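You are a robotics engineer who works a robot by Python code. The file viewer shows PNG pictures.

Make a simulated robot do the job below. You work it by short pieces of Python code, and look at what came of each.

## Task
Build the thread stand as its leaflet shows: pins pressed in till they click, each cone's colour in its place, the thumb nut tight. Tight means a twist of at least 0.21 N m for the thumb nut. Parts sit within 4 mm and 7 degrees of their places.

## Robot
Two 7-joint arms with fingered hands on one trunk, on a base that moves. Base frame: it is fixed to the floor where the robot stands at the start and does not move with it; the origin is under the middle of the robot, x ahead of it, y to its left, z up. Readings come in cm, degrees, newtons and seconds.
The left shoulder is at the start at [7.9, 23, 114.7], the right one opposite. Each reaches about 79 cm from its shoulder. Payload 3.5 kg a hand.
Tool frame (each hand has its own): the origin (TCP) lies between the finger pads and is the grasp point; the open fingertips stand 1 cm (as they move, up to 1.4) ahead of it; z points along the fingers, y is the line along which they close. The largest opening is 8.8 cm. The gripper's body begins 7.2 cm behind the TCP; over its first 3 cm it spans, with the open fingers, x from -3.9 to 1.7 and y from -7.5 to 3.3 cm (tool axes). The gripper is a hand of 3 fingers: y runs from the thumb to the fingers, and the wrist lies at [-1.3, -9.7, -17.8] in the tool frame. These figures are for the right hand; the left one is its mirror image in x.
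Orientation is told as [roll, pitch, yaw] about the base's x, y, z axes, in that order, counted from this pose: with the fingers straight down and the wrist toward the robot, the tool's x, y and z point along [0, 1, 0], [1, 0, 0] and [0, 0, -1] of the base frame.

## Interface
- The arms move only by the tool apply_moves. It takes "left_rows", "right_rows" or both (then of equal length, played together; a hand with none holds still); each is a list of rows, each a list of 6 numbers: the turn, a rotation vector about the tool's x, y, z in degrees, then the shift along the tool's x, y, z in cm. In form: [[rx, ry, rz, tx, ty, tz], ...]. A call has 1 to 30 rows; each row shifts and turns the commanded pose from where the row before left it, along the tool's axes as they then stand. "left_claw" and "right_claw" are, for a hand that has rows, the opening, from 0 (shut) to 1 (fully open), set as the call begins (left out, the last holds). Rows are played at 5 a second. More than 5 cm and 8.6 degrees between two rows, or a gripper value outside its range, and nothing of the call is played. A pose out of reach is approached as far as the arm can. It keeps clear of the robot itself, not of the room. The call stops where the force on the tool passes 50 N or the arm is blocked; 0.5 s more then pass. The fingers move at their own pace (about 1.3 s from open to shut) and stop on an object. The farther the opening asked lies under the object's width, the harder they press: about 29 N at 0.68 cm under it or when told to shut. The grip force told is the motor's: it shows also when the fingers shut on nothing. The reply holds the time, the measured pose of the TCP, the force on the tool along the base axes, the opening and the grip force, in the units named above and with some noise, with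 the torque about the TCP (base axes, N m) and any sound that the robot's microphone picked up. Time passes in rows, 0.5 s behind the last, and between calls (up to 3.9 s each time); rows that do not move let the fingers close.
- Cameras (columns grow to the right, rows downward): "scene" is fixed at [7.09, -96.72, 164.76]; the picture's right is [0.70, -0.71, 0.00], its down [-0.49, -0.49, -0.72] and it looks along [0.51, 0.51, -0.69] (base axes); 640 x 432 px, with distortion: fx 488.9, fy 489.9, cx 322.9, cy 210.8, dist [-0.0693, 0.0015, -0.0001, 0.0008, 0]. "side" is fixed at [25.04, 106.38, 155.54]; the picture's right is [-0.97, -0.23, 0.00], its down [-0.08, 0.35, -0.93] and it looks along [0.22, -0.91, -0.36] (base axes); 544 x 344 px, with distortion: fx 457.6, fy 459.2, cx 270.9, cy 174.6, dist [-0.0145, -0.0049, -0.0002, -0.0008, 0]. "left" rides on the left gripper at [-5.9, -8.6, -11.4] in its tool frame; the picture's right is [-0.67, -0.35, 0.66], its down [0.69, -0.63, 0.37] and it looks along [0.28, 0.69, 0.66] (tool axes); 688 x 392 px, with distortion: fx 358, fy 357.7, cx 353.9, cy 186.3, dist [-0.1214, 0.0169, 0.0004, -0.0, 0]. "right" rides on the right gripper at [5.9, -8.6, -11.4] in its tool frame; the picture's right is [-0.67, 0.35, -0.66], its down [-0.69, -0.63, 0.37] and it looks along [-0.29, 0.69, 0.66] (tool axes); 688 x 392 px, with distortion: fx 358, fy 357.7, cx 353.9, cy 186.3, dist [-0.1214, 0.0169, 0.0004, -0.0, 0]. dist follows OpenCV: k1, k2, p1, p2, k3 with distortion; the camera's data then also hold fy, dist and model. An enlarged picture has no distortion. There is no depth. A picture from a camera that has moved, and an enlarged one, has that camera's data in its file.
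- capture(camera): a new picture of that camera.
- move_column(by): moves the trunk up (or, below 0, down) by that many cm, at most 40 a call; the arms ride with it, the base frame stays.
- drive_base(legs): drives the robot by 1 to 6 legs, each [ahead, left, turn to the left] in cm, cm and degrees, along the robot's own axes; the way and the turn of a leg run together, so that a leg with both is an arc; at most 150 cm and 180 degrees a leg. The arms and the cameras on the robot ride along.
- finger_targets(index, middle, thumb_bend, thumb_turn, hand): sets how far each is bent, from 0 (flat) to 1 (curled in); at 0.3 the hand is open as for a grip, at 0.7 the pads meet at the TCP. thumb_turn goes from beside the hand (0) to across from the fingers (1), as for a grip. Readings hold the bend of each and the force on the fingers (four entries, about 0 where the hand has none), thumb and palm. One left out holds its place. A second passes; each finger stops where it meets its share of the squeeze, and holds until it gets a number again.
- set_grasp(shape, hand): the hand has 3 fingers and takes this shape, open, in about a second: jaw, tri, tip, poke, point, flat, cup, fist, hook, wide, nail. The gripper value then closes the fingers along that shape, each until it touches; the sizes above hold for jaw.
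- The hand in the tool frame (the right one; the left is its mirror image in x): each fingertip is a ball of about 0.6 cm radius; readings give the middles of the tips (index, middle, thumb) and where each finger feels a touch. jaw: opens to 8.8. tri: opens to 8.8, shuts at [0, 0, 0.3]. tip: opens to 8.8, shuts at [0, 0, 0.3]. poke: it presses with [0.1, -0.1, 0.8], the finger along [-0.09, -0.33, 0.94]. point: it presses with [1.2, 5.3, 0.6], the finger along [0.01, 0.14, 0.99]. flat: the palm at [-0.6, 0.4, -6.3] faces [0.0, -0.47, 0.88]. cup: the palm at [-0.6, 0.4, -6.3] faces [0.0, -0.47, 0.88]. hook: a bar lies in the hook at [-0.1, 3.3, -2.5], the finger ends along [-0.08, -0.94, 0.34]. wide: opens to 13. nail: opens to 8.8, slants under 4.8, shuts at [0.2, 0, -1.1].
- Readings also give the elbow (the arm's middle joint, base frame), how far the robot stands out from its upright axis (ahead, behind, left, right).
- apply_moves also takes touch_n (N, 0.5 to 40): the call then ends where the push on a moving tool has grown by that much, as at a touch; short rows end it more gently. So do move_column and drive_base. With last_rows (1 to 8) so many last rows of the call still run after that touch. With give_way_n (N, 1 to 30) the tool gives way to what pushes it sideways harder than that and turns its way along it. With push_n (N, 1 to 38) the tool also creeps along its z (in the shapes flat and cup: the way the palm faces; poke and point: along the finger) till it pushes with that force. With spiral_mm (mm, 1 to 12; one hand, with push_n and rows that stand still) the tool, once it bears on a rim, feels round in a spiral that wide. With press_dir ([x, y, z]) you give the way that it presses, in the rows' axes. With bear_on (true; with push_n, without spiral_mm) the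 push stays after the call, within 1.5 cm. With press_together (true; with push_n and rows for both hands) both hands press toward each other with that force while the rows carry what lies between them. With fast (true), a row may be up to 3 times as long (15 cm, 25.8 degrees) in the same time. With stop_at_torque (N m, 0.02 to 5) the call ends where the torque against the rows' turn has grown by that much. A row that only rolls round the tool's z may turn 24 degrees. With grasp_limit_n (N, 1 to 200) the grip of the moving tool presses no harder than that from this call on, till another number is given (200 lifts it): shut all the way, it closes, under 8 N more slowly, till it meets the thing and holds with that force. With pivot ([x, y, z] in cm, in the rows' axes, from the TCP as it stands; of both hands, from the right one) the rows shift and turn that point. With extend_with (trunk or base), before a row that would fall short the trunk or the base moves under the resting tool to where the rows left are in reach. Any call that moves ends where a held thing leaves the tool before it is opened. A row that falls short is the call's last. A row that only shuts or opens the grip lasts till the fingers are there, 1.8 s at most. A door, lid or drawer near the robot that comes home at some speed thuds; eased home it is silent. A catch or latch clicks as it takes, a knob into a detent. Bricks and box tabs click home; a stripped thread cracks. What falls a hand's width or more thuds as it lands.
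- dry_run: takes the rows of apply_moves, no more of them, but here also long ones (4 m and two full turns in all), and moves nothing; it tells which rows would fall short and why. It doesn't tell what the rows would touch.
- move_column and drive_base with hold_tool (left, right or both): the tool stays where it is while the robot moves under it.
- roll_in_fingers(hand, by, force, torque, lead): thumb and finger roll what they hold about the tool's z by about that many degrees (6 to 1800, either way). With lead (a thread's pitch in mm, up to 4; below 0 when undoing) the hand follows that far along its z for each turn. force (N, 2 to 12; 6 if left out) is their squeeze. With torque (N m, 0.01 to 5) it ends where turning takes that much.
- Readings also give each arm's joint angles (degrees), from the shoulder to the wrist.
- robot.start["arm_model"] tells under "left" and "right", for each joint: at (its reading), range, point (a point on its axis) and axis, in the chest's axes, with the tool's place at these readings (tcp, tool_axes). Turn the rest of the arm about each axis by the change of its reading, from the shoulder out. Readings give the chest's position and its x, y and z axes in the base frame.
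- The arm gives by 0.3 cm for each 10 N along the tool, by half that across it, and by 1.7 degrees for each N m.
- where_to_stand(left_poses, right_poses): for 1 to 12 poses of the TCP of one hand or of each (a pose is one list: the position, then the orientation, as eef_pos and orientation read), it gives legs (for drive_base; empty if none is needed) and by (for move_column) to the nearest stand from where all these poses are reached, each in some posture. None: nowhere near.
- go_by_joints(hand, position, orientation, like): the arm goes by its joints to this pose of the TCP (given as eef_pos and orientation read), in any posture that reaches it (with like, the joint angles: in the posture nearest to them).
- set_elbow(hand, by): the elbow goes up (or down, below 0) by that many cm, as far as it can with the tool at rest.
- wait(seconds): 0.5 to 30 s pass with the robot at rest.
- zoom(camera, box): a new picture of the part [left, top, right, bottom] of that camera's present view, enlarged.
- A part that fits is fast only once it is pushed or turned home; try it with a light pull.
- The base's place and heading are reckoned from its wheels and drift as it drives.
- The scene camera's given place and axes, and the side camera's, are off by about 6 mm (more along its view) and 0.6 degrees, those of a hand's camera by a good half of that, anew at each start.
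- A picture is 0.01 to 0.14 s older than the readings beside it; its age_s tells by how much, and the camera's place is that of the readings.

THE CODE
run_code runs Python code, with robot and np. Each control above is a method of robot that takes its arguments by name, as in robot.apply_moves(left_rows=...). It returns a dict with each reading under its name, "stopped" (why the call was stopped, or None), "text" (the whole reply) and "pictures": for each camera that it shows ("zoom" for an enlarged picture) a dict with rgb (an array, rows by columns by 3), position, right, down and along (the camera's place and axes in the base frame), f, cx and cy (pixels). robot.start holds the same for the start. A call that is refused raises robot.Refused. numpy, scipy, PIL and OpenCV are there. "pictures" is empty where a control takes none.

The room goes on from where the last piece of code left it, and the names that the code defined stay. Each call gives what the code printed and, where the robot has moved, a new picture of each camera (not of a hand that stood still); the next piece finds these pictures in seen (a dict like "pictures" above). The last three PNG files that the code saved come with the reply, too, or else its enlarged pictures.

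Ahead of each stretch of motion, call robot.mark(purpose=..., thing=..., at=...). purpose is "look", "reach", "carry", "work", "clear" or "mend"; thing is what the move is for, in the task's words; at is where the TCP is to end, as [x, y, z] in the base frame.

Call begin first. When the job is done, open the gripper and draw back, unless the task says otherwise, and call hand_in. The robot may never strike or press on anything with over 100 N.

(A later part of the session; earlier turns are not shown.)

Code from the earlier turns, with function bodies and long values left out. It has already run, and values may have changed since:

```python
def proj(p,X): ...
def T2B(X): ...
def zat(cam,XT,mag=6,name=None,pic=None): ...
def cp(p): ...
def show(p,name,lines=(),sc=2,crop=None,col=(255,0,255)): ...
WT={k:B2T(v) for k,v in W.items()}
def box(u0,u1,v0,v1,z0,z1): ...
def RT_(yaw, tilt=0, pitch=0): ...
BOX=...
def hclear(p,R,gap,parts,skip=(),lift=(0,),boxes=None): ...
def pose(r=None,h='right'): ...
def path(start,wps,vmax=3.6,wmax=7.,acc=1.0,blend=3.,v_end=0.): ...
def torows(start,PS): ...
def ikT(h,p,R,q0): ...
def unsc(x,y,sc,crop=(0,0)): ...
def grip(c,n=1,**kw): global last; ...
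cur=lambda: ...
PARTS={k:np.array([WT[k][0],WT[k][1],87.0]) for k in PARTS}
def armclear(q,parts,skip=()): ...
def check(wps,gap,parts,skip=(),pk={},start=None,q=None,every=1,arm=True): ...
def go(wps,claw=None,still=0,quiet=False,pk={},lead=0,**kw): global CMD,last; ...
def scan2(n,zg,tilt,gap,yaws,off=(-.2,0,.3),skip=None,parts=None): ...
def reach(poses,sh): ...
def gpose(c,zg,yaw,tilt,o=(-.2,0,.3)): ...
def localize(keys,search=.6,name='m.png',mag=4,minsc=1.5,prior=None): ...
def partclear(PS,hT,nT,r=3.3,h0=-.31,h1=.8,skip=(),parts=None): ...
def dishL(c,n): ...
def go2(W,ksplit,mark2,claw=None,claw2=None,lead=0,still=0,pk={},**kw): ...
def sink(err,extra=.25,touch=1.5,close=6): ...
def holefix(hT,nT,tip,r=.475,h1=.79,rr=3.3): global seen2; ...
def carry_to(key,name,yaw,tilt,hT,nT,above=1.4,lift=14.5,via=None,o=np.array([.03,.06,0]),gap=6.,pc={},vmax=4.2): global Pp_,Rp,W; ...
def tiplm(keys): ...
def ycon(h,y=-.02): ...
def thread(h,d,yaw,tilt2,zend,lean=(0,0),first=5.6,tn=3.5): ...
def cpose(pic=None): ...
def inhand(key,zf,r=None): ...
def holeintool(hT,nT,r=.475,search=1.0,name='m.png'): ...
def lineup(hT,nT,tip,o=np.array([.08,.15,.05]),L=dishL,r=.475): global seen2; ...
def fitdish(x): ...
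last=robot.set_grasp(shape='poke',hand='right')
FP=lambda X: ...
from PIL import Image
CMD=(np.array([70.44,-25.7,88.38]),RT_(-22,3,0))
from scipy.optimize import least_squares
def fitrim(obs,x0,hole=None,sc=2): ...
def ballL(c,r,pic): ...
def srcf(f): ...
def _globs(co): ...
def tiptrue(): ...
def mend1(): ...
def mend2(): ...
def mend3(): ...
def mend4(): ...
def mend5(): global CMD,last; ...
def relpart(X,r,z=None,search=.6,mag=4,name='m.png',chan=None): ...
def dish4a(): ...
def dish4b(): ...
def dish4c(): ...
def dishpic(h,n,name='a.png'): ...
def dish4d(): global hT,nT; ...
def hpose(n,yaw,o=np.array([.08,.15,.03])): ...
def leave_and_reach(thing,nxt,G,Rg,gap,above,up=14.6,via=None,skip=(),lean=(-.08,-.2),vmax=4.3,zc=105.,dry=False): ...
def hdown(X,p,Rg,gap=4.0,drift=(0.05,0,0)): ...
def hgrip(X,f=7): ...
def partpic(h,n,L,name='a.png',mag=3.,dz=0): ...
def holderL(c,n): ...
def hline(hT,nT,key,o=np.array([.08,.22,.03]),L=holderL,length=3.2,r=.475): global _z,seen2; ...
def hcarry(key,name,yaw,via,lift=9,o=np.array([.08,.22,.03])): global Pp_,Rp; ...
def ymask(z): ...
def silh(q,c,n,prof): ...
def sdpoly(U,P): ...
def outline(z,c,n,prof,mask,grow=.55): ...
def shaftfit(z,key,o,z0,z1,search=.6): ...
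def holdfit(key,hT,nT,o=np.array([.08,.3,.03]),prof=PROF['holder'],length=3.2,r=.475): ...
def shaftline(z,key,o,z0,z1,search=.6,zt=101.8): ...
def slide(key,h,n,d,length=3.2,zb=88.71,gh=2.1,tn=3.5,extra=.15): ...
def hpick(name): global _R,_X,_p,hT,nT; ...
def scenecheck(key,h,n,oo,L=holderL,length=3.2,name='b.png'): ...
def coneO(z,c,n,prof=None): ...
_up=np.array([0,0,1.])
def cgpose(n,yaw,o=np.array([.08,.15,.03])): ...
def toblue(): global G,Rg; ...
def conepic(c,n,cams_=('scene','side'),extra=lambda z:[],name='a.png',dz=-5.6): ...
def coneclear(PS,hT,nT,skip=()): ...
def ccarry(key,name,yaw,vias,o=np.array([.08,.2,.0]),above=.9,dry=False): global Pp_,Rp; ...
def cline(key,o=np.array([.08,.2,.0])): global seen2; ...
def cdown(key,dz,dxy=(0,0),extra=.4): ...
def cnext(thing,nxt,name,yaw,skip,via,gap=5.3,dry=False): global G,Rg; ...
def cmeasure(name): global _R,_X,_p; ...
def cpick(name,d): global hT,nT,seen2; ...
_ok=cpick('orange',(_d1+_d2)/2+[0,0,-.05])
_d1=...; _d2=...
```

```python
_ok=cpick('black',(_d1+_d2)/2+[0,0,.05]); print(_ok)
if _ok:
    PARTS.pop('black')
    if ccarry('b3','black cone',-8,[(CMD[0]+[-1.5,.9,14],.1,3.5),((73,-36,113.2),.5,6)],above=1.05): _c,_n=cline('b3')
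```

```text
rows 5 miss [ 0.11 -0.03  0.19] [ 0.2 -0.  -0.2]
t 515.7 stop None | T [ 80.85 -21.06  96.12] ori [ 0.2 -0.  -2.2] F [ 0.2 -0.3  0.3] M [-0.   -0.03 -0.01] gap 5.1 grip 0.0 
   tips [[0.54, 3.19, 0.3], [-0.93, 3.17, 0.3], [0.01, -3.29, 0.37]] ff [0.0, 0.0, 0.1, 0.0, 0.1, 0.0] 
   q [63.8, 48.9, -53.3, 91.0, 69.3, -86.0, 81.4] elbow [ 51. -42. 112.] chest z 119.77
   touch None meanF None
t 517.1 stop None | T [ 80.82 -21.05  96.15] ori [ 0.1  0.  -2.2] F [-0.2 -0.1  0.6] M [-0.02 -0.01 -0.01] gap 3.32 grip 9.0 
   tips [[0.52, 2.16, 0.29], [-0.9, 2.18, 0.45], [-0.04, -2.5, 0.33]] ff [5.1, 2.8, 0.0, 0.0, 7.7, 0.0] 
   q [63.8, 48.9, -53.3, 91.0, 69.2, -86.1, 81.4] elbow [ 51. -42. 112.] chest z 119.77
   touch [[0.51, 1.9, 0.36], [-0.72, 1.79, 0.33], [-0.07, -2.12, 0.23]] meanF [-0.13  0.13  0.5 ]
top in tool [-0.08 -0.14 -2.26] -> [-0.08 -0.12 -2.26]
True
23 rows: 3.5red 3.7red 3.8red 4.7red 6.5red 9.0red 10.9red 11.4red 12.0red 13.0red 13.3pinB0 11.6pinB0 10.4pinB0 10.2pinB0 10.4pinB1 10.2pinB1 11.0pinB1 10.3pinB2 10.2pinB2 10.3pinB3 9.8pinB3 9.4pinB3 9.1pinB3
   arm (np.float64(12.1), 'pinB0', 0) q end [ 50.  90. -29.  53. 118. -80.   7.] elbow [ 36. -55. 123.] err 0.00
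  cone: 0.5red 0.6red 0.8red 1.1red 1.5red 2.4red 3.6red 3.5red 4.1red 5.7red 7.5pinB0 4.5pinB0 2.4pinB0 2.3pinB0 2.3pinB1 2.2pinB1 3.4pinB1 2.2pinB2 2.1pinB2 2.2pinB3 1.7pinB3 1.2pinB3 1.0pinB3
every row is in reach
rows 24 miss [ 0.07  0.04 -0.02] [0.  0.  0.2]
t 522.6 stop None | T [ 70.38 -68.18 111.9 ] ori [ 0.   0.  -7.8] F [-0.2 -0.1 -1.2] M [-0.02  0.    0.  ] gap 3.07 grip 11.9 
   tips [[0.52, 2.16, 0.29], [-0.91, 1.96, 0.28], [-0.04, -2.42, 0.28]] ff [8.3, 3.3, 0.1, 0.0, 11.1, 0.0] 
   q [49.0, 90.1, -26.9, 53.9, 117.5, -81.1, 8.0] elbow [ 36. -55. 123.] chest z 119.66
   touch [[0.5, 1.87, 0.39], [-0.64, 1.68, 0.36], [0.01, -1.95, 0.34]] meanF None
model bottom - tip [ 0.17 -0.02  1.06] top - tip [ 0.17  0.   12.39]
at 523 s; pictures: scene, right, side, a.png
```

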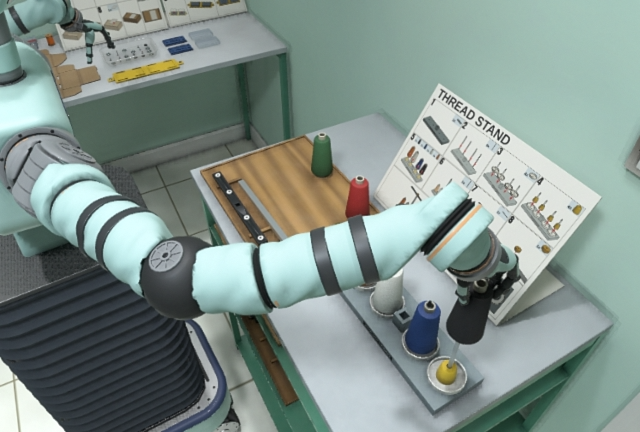

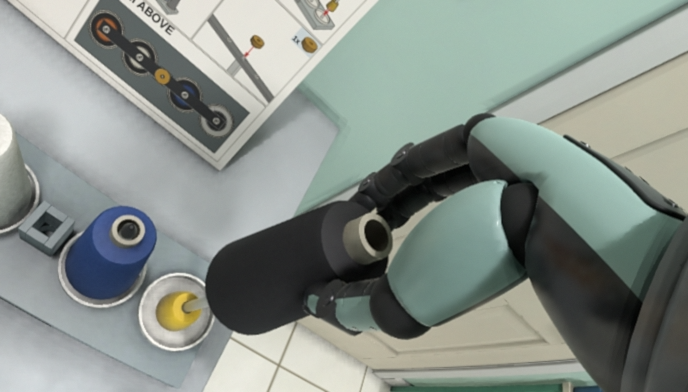

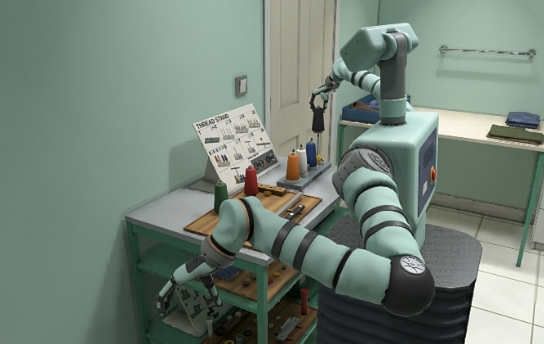

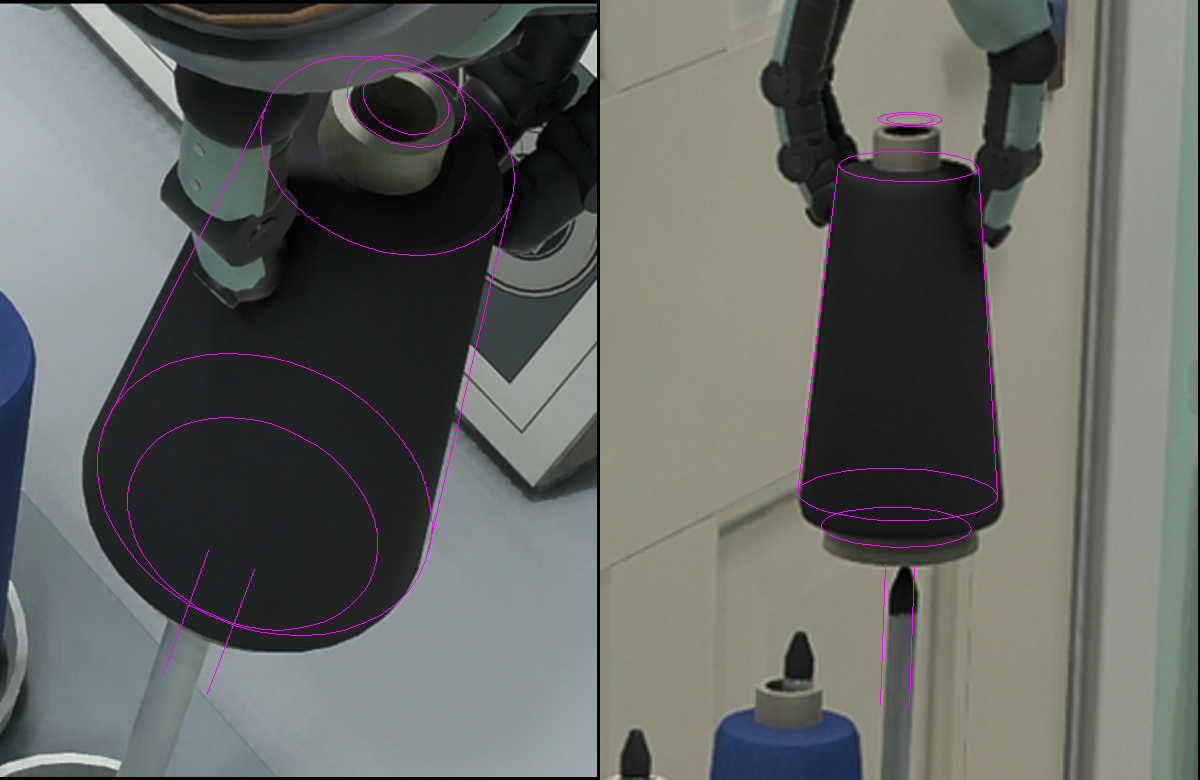

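```python
cdown('b3',13.65,(-.05,0.17))
```

```text
rows 17 miss [0.15 0.07 0.49] [ 0.1 -0.   0.2]
t 529.3 stop stopped in row 17 (right hand): the force on the tool changed by as much as was asked; the commanded pose now lies on the row's line, as far along as the tool got | T [ 70.42 -67.97  98.35] ori [ 0.1  0.  -7.8] F [-0.1 -1.1 -1.1] M [ 0.    0.   -0.05] gap 3.14 grip 11.8 
   tips [[0.52, 2.16, 0.29], [-0.91, 1.96, 0.28], [-0.04, -2.42, 0.28]] ff [8.5, 3.2, 0.0, 0.0, 11.5, 0.0] 
   q [31.3, 84.3, -25.3, 58.0, 112.8, -60.3, 0.5] elbow [ 35. -55. 118.] chest z 119.66
   >> stopped in row 17 (right hand): the force on the tool changed by as much as was asked; the commanded pose now lies on the row's line, as far along as the tool got
   touch [[0.54, 1.99, 0.28], [-0.69, 1.6, 0.4], [0.18, -2.0, 0.3]] meanF None
went down 13.550000000000011 of 13.65
at 529 s; pictures: scene, right, side, a.png
```

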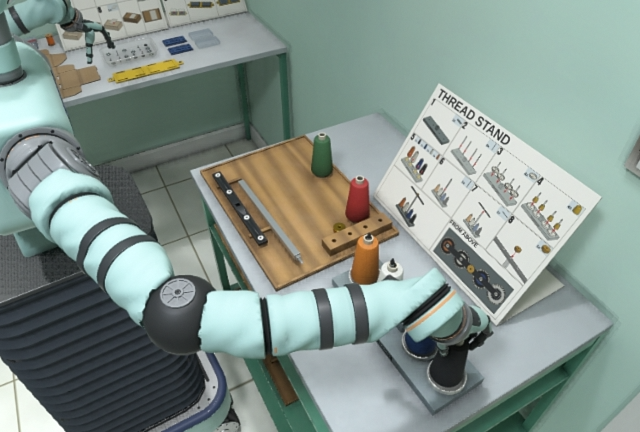

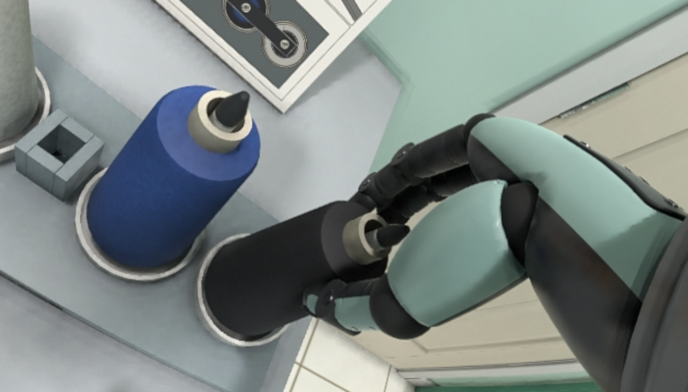

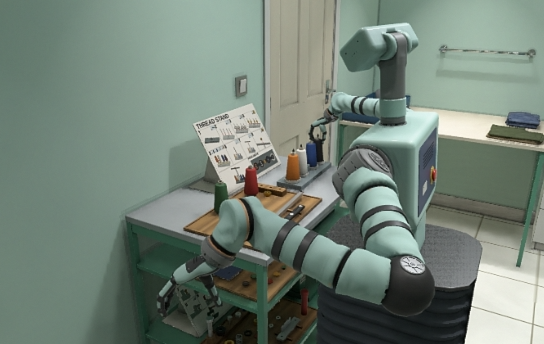

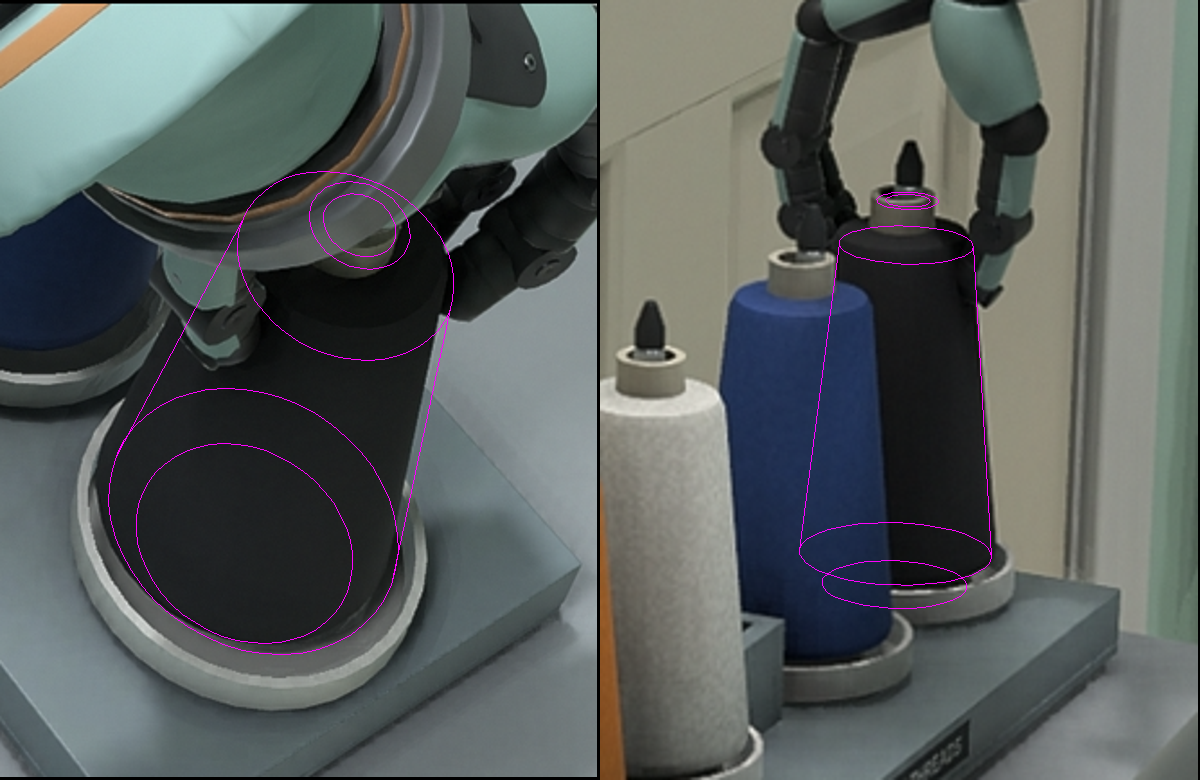

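```python
PARTS['blackB']=np.array([70.27,-67.99,88.9])
srcf(box)
def boxL(c,ax,e1,l0,l1,a,b=None):
    b=b or a; ax=np.array(ax,float); e1=np.array(e1,float); e2=np.cross(ax,e1); q=[e1*a*s+e2*b*t for s,t in ((1,1),(1,-1),(-1,-1),(-1,1),(1,1))]
    return [np.array([c+ax*l+x for x in q]) for l in (l0,l1)]+[np.array([c+ax*l0+x,c+ax*l1+x]) for x in q[:4]]
MB=np.array([61.45,-2.2,88.7]); MA=np.array([0,-1.,0])
def mastL(b,a,e1,L=29.4): return boxL(b,a,e1,0,L,.6)+boxL(b,a,e1,L,L+.7,.4)+[np.array([b+a*L,b+a*(L+2.3)])]
_za=zat('scene',(59.5,-4,88.5),6); show(_za,'a.png',mastL(MB,MA,[1,0,0]))
_zb=zat('scene',(60,-29,88.5),6); show(_zb,'b.png',mastL(MB,MA,[1,0,0]))
_zc=zat('side',(60,-24,88.5),6); show(_zc,'c.png',mastL(MB,MA,[1,0,0]))
```

```text
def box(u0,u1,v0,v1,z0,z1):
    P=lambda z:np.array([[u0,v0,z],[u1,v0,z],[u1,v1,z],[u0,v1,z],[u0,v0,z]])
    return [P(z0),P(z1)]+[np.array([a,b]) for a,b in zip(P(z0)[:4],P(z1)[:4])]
at 529 s; pictures: a.png, b.png, c.png
```

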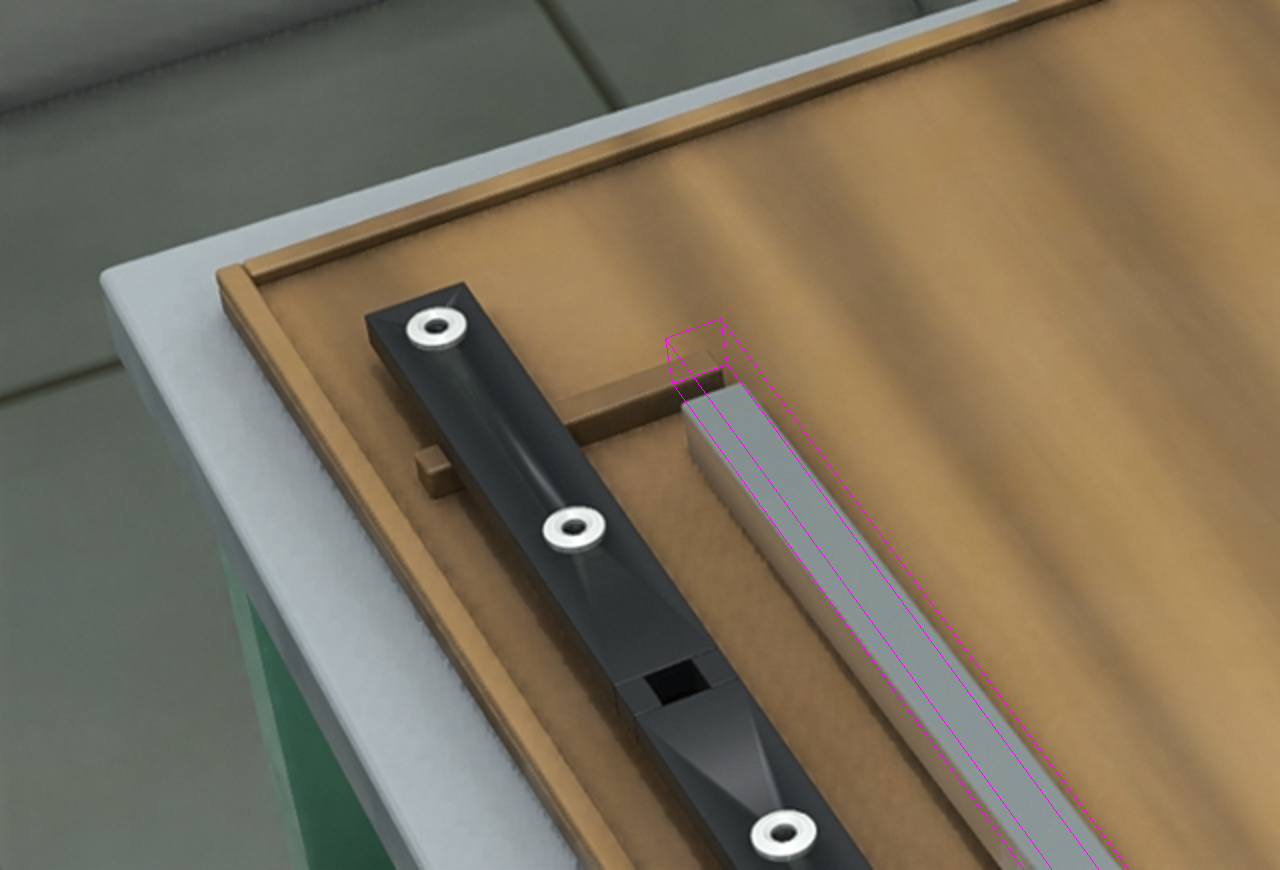

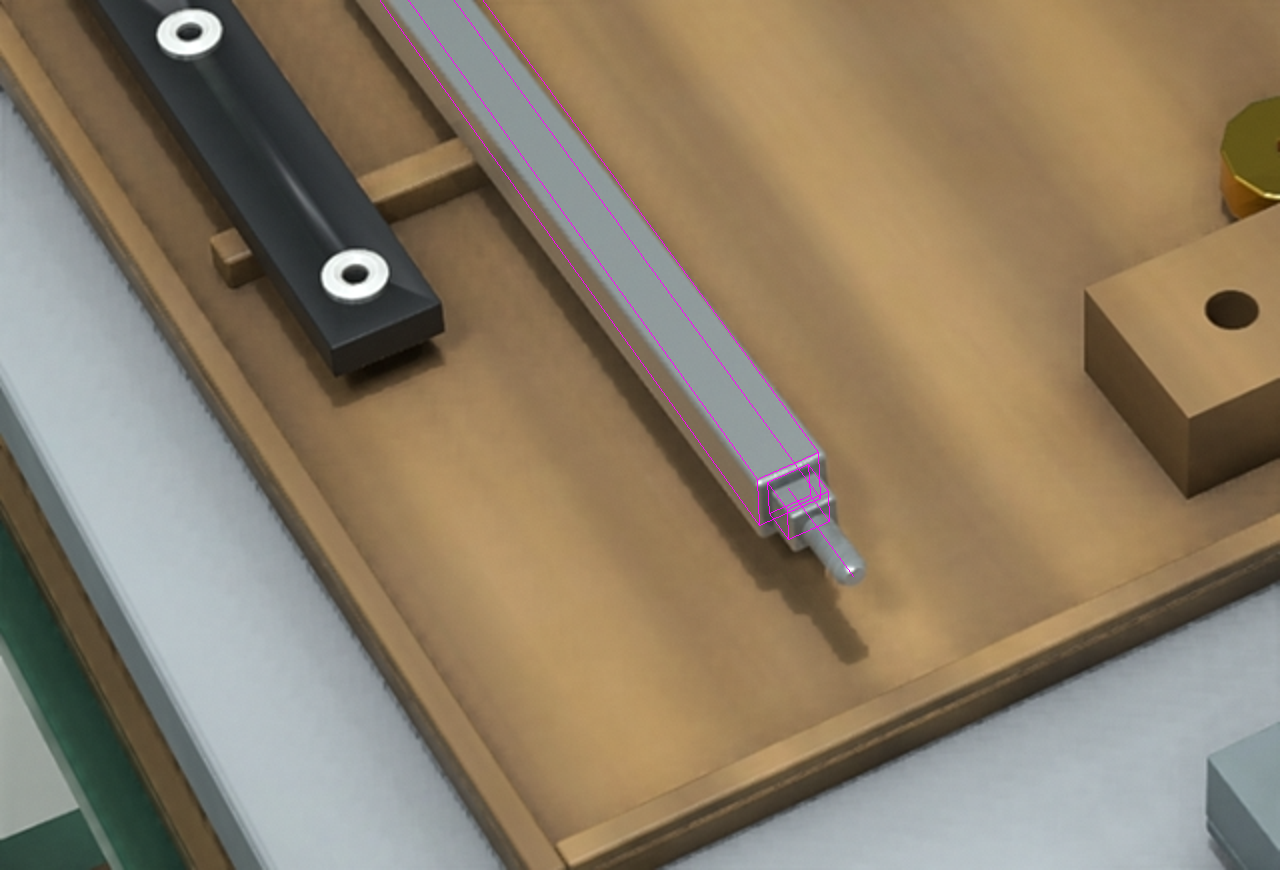

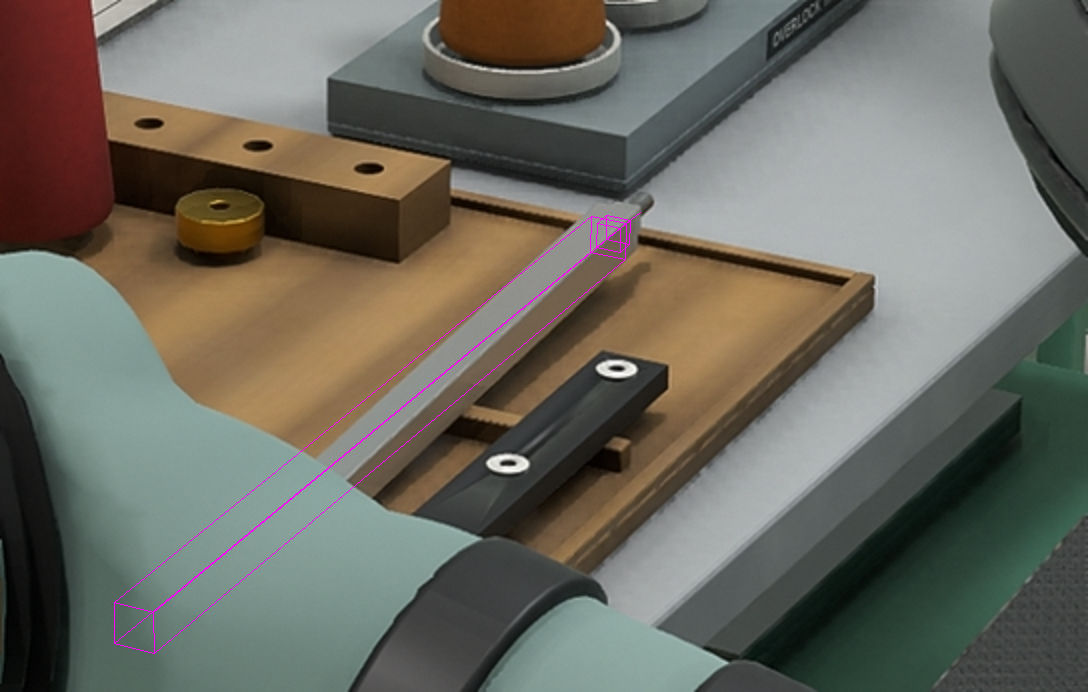

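```python
def fitmast0():
    obs=[(_za,0,-1,1,(682,406)),(_za,0,1,1,(740,382)),(_za,0,-1,-1,(688,455)),(_zb,1,-1,1,(757,483)),(_zb,1,1,1,(822,454)),(_zb,1,-1,-1,(762,535)),(_zc,1,1,1,(597,198)),(_zc,1,-1,1,(640,206)),(_zc,1,-1,-1,(637,247))]
    def un(x):
        a=np.array([x[3],-1,x[4]]); a/=np.linalg.norm(a); e1=np.cross(a,[0,0,-1.]); e1*=np.sign(e1[0])/np.linalg.norm(e1); e2=np.cross(e1,a); e2*=np.sign(e2[2]); return x[:3],a,e1,e2,x[5],x[6],x[7]
    def f(x):
        b,a,e1,e2,L,w,st=un(x); e=[]
        for z,k,s,t,uv in obs: e+=list(proj(cp(z),T2B(b+a*L*k+e1*s*w+e2*t*w))-unsc(*uv,2))
        for z,uv in ((_zb,(850,571)),(_zc,(646,201))): e+=list(proj(cp(z),T2B(b+a*(L+st)))-unsc(*uv,2))
        e.append((b[2]-w-86.95)/.08); return np.array(e)
    s=least_squares(f,[61.45,-3,87.6,0,.05,29,.6,2.2]); print(un(s.x),np.abs(s.fun).max(),s.x); return un(s.x)
MB,MA,ME,_,ML,_w,_st=fitmast0()
show(_za,'a.png',mastL(MB,MA,ME,ML)); show(_zc,'c.png',mastL(MB,MA,ME,ML))
_zs=zat('scene',WT['sock'],6); u_,v_=proj(cp(_zs),T2B(WT['sock'])).astype(int)
def sockL(c=None,h=.65):
    c=WT['sock'] if c is None else c; return [l for l in (boxL(c,[0,0,1],[1,0,0],0,0,h)[0],boxL(c,[0,0,1],[1,0,0],0,0,1.25)[0])]
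show(_zs,'b.png',sockL(),sc=6,crop=(u_-90,v_-70,u_+90,v_+70))
```

```text
(array([61.31, -3.13, 87.63]), array([ 0.  , -1.  ,  0.05]), array([1., 0., 0.]), array([-0.  ,  0.05,  1.  ]), np.float64(28.920410593622695), np.float64(0.6574362736550223), np.float64(2.052400527819311)) 1.5550193162495276 [61.31 -3.13 87.63  0.    0.05 28.92  0.66  2.05]
at 529 s; pictures: a.png, c.png, b.png
```

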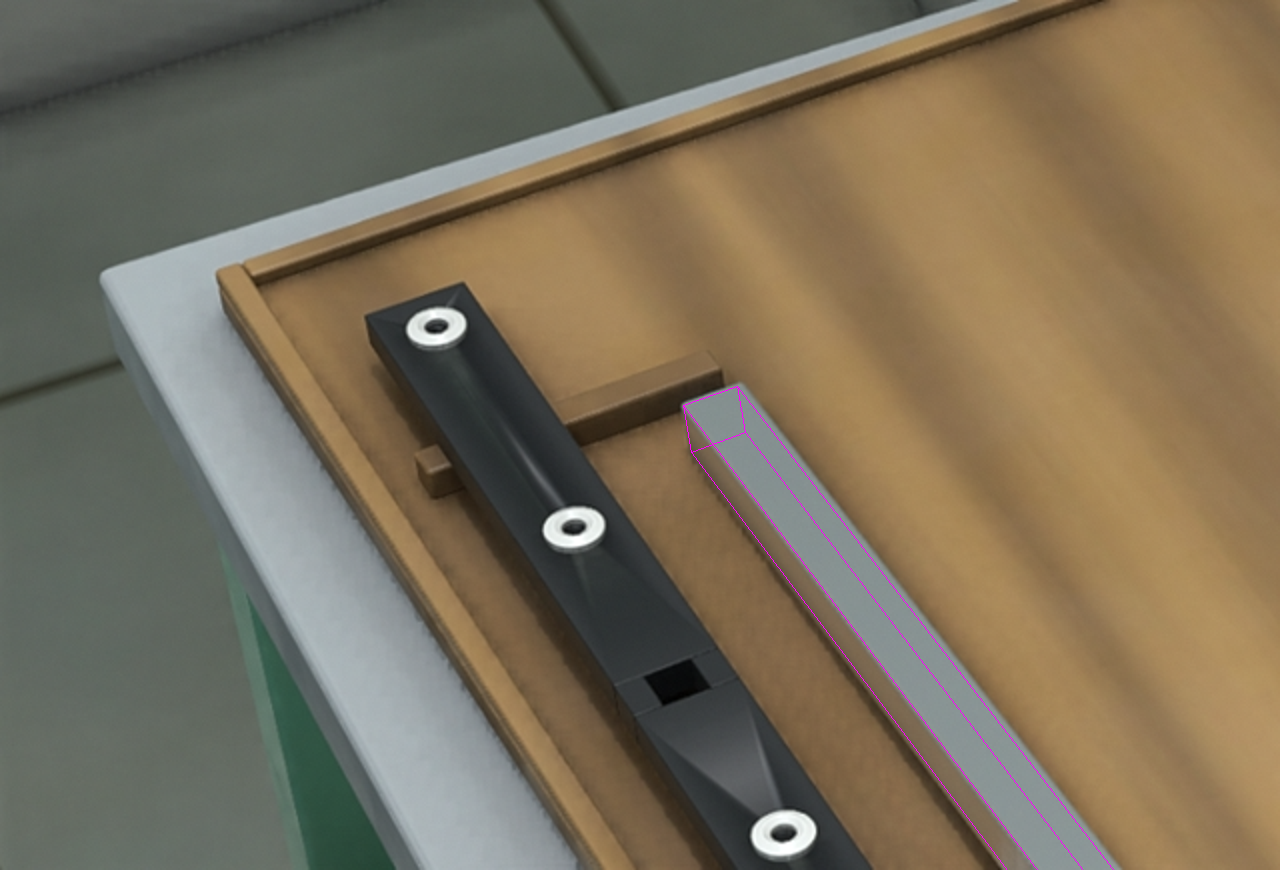

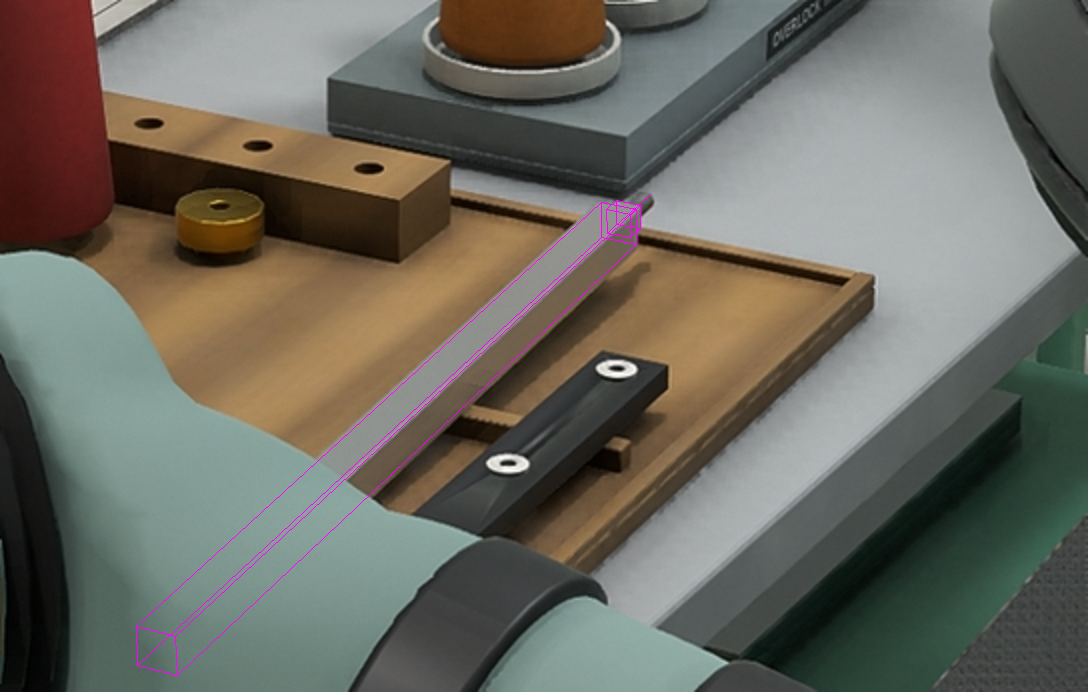

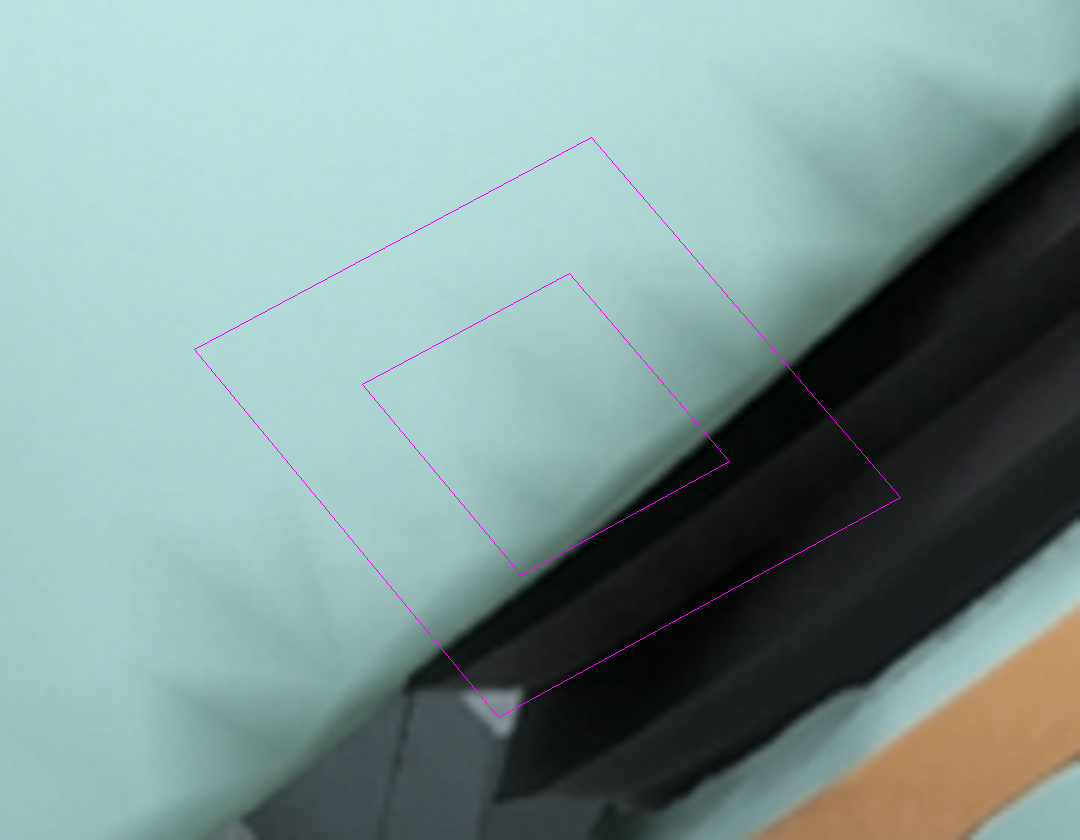

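```python
_s0=robot.start['pictures']['scene']['rgb']; _s1=robot.capture(camera='scene')['pictures']['scene']['rgb']
S=Image.new('RGB',(1320,660))
for i,im in enumerate((_s0,_s1)): S.paste(Image.fromarray(im).crop((205,160,315,270)).resize((660,660),Image.BICUBIC),(660*i,0))
S.save('a.png')
seen2=cur(); _zr=zat('right',WT['sock'],6,pic=seen2); show(_zr,'b.png',sockL(WT['sock']-[.1,.25,0]),sc=2)
```

```text
at 529 s; pictures: a.png, b.png
```

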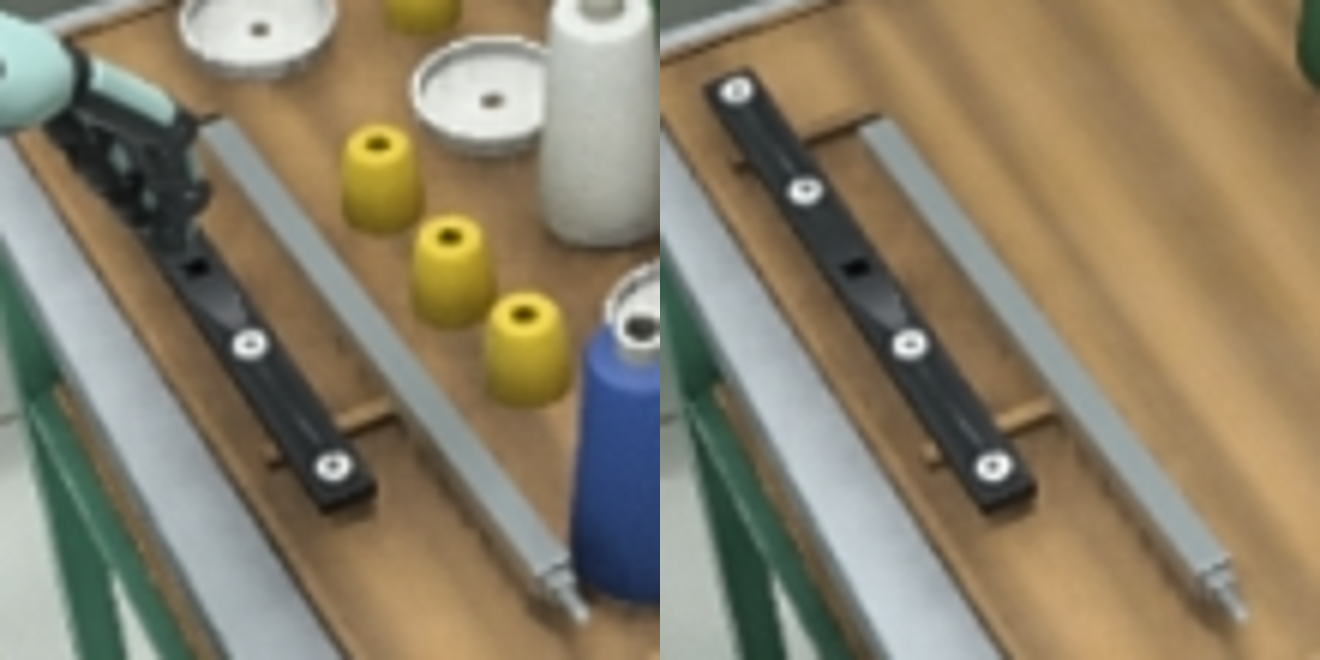

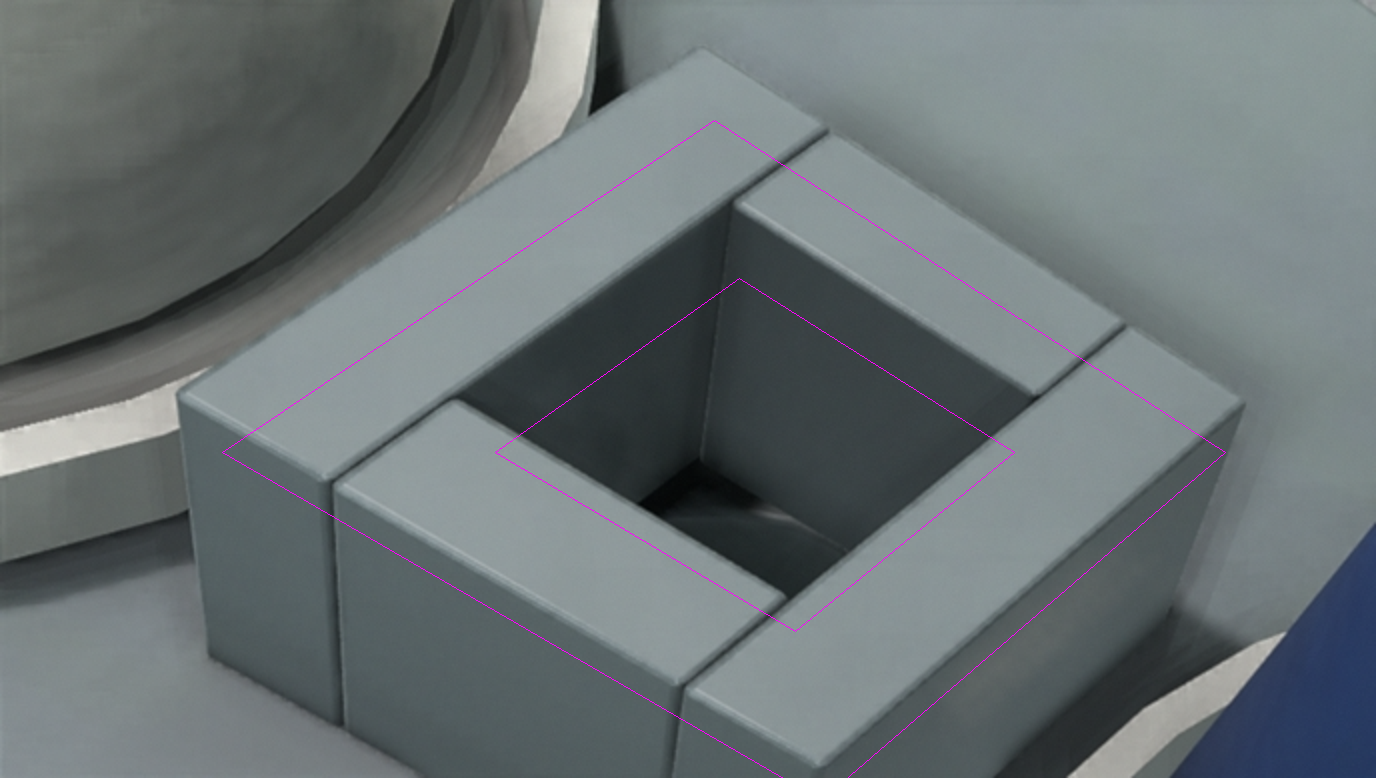

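```python
SG=14.1; MT=23.; MO=np.array([-.15,0,.35])
Rm_=RT_(0,MT); GM=MB+MA*SG-Rm_@MO
mbT=Rm_.T@(MB-GM); maT=Rm_.T@MA; meT=Rm_.T@ME; print('bottom in tool',mbT,'axis',maT)
rel=np.degrees(np.arctan2(-maT[2],-maT[0])); print('rel',rel)
Ri=RT_(0,rel-90); print(Ri@maT)
SK=WT['sock'].copy(); Pi=SK+[0,0,.4]-Ri@mbT; Pe=SK+[0,0,-2.95]-Ri@mbT; print(GM,Pi,Pe)
BOX['mast']=([60.65,-34,87.0],[61.97,-3.1,89.6]); BOX['strip']=([55.4,-20.0,87],[62.2,-18.9,87.8])
_B={k:v for k,v in BOX.items() if k!='mast'}
for g_ in (2.4,2.7,3.0): print('pick',g_,hclear(GM,Rm_,g_,PARTS,(),(0,1,2,4),boxes=_B))
for g_ in (1.2,3.5): print('end',g_,hclear(Pe,Ri,g_,PARTS,(),(0,1,2,4)))
p_,R_=CMD
_W=[(p_+[0,0,6.5],R_),(np.array([64,-36,104.]),RT_(-3,14)),(GM+[0,0,8],Rm_),(GM,Rm_),(GM+[0,0,12],Rm_),(np.array([61.5,-35,107.]),RT_(0,-20)),(np.array([62.5,-50,107.6]),Ri),(Pi+[-5,0,1.5],Ri),(Pi,Ri),(Pe,Ri)]
print(robot.dry_run(right_rows=torows(pose(),_W))['text'][:900])
q=np.array(last['right_joint angles']); s_=pose()
for w in _W:
    for pp_,RR_ in path(s_,[w]): q,e,m=ikT('right',pp_,RR_,q)
    s_=w; print(w[0],q.round(),round(e,2),armclear(q,PARTS))
print([(j['range']) for j in robot.start['arm_model']['right']['joints']] if 'joints' in robot.start['arm_model']['right'] else robot.start['arm_model']['right'])
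```

```text
bottom in tool [12.54 -0.    6.49] axis [-0.9   0.   -0.44]
rel 25.807562840117853
[0. 0. 1.]
[ 61.31 -17.21  88.7 ] [ 70.24 -55.45 105.84] [ 70.24 -55.45 102.49]
pick 2.4 (np.float64(0.40882685508007577), 'bar')
pick 2.7 (np.float64(0.273815122110039), 'bar')
pick 3.0 (np.float64(0.13907197921179548), 'bar')
end 1.2 (np.float64(1.8709584708743194), 'pinB1')
end 3.5 (np.float64(2.1103282559993355), 'pinB1')
every row is in reach
right fingertips at the last pose, as now bent (base frame): [[55.6, -72.4, 101.8], [55.3, -72.9, 103.0], [51.2, -71.4, 102.2]]
[ 70.42 -67.97 104.85] [ 36.  86. -21.  57. 113. -71.   5.] 0.0 ((np.float64(18.129249748936964), 'pinB3'), array([ 35.06, -55.26, 119.57]))
[ 64. -36. 104.] [ 16.  98. -13. 124.  92. -56.  69.] 0.0 ((np.float64(20.298470477639448), 'pinB0'), array([ 29.79, -56.15, 123.89]))
[ 61.31 -17.21  96.7 ] [ 31.  59. -33. 136.  65. -86. 101.] 0.0 ((np.float64(17.30275600131641), 'table'), array([ 38.72, -50.21, 106.24]))
[ 61.31 -17.21  88.7 ] [ 21.  52. -36. 129.  50. -76.  91.] 0.0 ((np.float64(11.916977249084253), 'bar'), array([ 34.96, -48.48, 101.08]))
[ 61.31 -17.21 100.7 ] [ 34.  58. -27. 138.  75. -95. 104.] 0.0 ((np.float64(17.36807543171462), 'table'), array([ 40.02, -49.66, 106.63]))
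[ 61.5 -35.  107. ] [  46.   85.  -29.  138.   95. -116.   92.] 0.0 ((np.float64(26.262572016824052), 'pinB0'), array([ 37.14, -54.52, 120.36]))
[ 62.5 -50.  107.6] [  40.   92.  -42.  134.   62. -123.   74.] 0.0 ((np.float64(19.56538415153848), 'pinB0'), array([ 33.92, -55.54, 121.76]))
[ 65.24 -55.45 107.34] [  37.   96.  -43.  123.   52. -103.   62.] 0.0 ((np.float64(15.958934252921539), 'pinB0'), array([ 32.56, -55.76, 123.19]))
[ 70.24 -55.45 105.84] [  43.   85.  -45.  112.   48. -102.   55.] 0.0 ((np.float64(11.651929800706851), 'pinB0'), array([ 36.34, -54.82, 119.17]))
[ 70.24 -55.45 102.49] [  41.   83.  -47.  110.   43. -101.   57.] 0.0 ((np.float64(9.151417398261573), 'pinB0'), array([ 36.61, -54.63, 117.58]))
{'at': [-33.72, 85.81, 79.3, 120.9, 130.49, -105.11, 55.25], 'range': [[-66.0, 170.0], [-23.0, 147.0], [-147.0, 147.0], [2.0, 144.0], [-164.0, 164.0], [-164.0, 164.0], [-172.0, 172.0]], 'point': [[3.72, -17.1, 0.12], [2.61, -23.74, 0.45], [0.78, -32.58, 0.33], [-1.59, -53.64, 2.18], [5.03, -52.84, 9.08], [18.07, -45.51, 21.49], [22.09, -45.52, 17.74]], 'axis': [[-0.001, -0.9548, 0.2972], [-0.8329, 0.1653, 0.5282], [-0.2027, -0.9792, -0.0132], [-0.7228, 0.1405, 0.6766], [0.671, 0.377, 0.6385], [0.8509, -0.4934, 0.1805], [0.7315, -0.0017, -0.6819]], 'slides': [False, False, False, False, False, False, False], 'tcp': [30.7, -44.28, 5.66], 'tool_axes': [[0.0002, 1.0, -0.0023], [0.9848, 0.0002, 0.1738], [0.1738, -0.0023, -0.9848]]}
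at 529 s; pictures: scene, side
```

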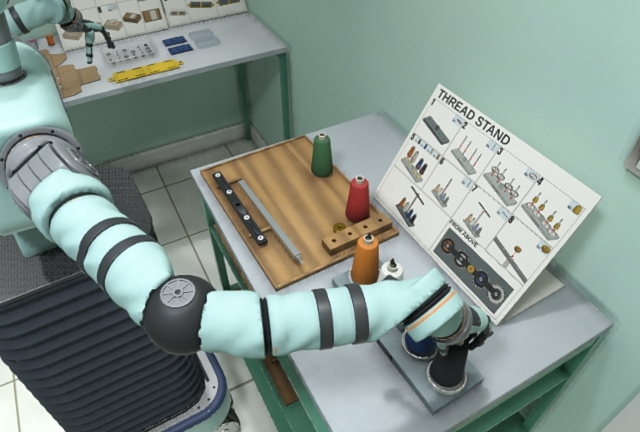

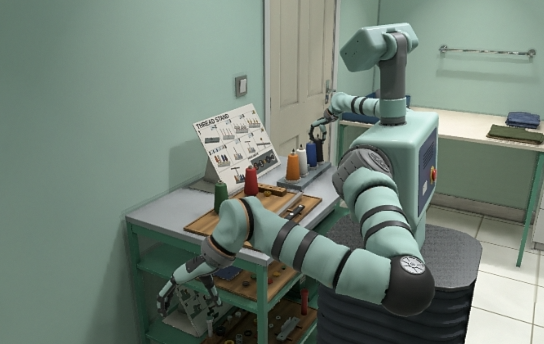

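```python
def tomast():
    p,R=CMD; o=np.array([.05,.15,.03]); G_=GM-o; top=p+[0,0,6.8]
    W_=[(top,R,2.6,2.2),(np.array([66.5,-42,105.]),RT_(-3,12),None,7),(G_+[0,-2,11],Rm_,None,4),(G_+[0,0,3.6],Rm_,2.2)]
    PS,_=check(W_,5.,PARTS,start=CMD,pk=dict(vmax=4.3,acc=1.),skip=('blackB','dish3','hB3'))
    if min(hclear(a,b,5.,PARTS,('blackB','dish3','hB3'))[0] for a,b in PS)<.5: print('NOT GOING'); return
    robot.mark(purpose='clear',thing='black cone',at=list(T2B(top)))
    grip(5./8.8,n=1)
    robot.mark(purpose='reach',thing='mast',at=list(T2B(G_)))
    go(W_,pk=dict(vmax=4.3,acc=1.),still=1)
tomast()
seen2=cur(); _o=localize(['eye0','eye1','eye2','eye3','green','nut'],name=None)
_p,_R=cpose(seen2['right']); print(_p,pose()[0],GM)
_z=zat('right',MB+MA*9,1.5,pic=seen2); show(_z,'a.png',[l-_o for l in boxL(MB,MA,ME,0,ML,.64)])
conepic(WT['b3']+[0,0,.31+11.55],_up,name='b.png')
```

```text
21 rows: 1.7pinB3 1.8pinB3 2.1pinB3 3.0pinB3 3.8pinB3 2.5pinB2 4.1pinB2 2.2pinB1 2.6pinB1 1.6pinB0 3.1pinB0 6.2pinB0 9.3orang 10.8mast 10.0mast 9.0mast 7.6mast 5.9mast 4.1mast 2.8mast 2.4mast
   arm (np.float64(13.0), 'pinB3', 0) q end [ 28.  59. -39. 133.  55. -77.  99.] elbow [ 37. -50. 105.] err 0.00
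t 530.5 stop None | T [ 70.42 -67.94  98.37] ori [ 0.   0.  -7.8] F [-0.1 -0.  -0.4] M [-0.    0.01 -0.01] gap 5.03 grip 0.1 
   tips [[0.57, 3.14, 0.29], [-0.98, 3.15, 0.36], [0.02, -3.18, 0.37]] ff [0.0, 0.0, 0.0, 0.0, 0.1, 0.0] 
   q [31.3, 84.2, -25.3, 58.0, 112.8, -60.3, 0.5] elbow [ 35. -55. 118.] chest z 119.66
   touch None meanF [-0.16 -0.44 -0.08]
rows 22 miss [-0.03 -0.22 -0.29] [-0.2  0.3 -0.5]
t 535.8 stop None | T [ 61.23 -17.58  91.98] ori [22.8  0.3 -0.5] F [-0.2 -0.1 -0.8] M [-0.02 -0.01 -0.01] gap 5.12 grip 0.1 
   tips [[0.57, 3.14, 0.29], [-0.98, 3.15, 0.36], [0.02, -3.18, 0.37]] ff [0.0, 0.1, 0.0, 0.0, 0.0, 0.0] 
   q [30.4, 62.2, -42.5, 133.7, 53.9, -75.1, 101.9] elbow [ 38. -51. 107.] chest z 119.78
   touch None meanF None
eye1 [0.15 0.16]; eye2 [0.11 0.14]; 
  true-reported [ 0.06  0.2  -0.02  0.01 -0.01 -0.03] sd [0.03 0.03 0.07] res 0.2
[ 61.28 -17.69  92.05] [ 61.23 -17.58  91.98] [ 61.31 -17.21  88.7 ]
at 536 s; pictures: scene, right, side, a.png, b.png
```

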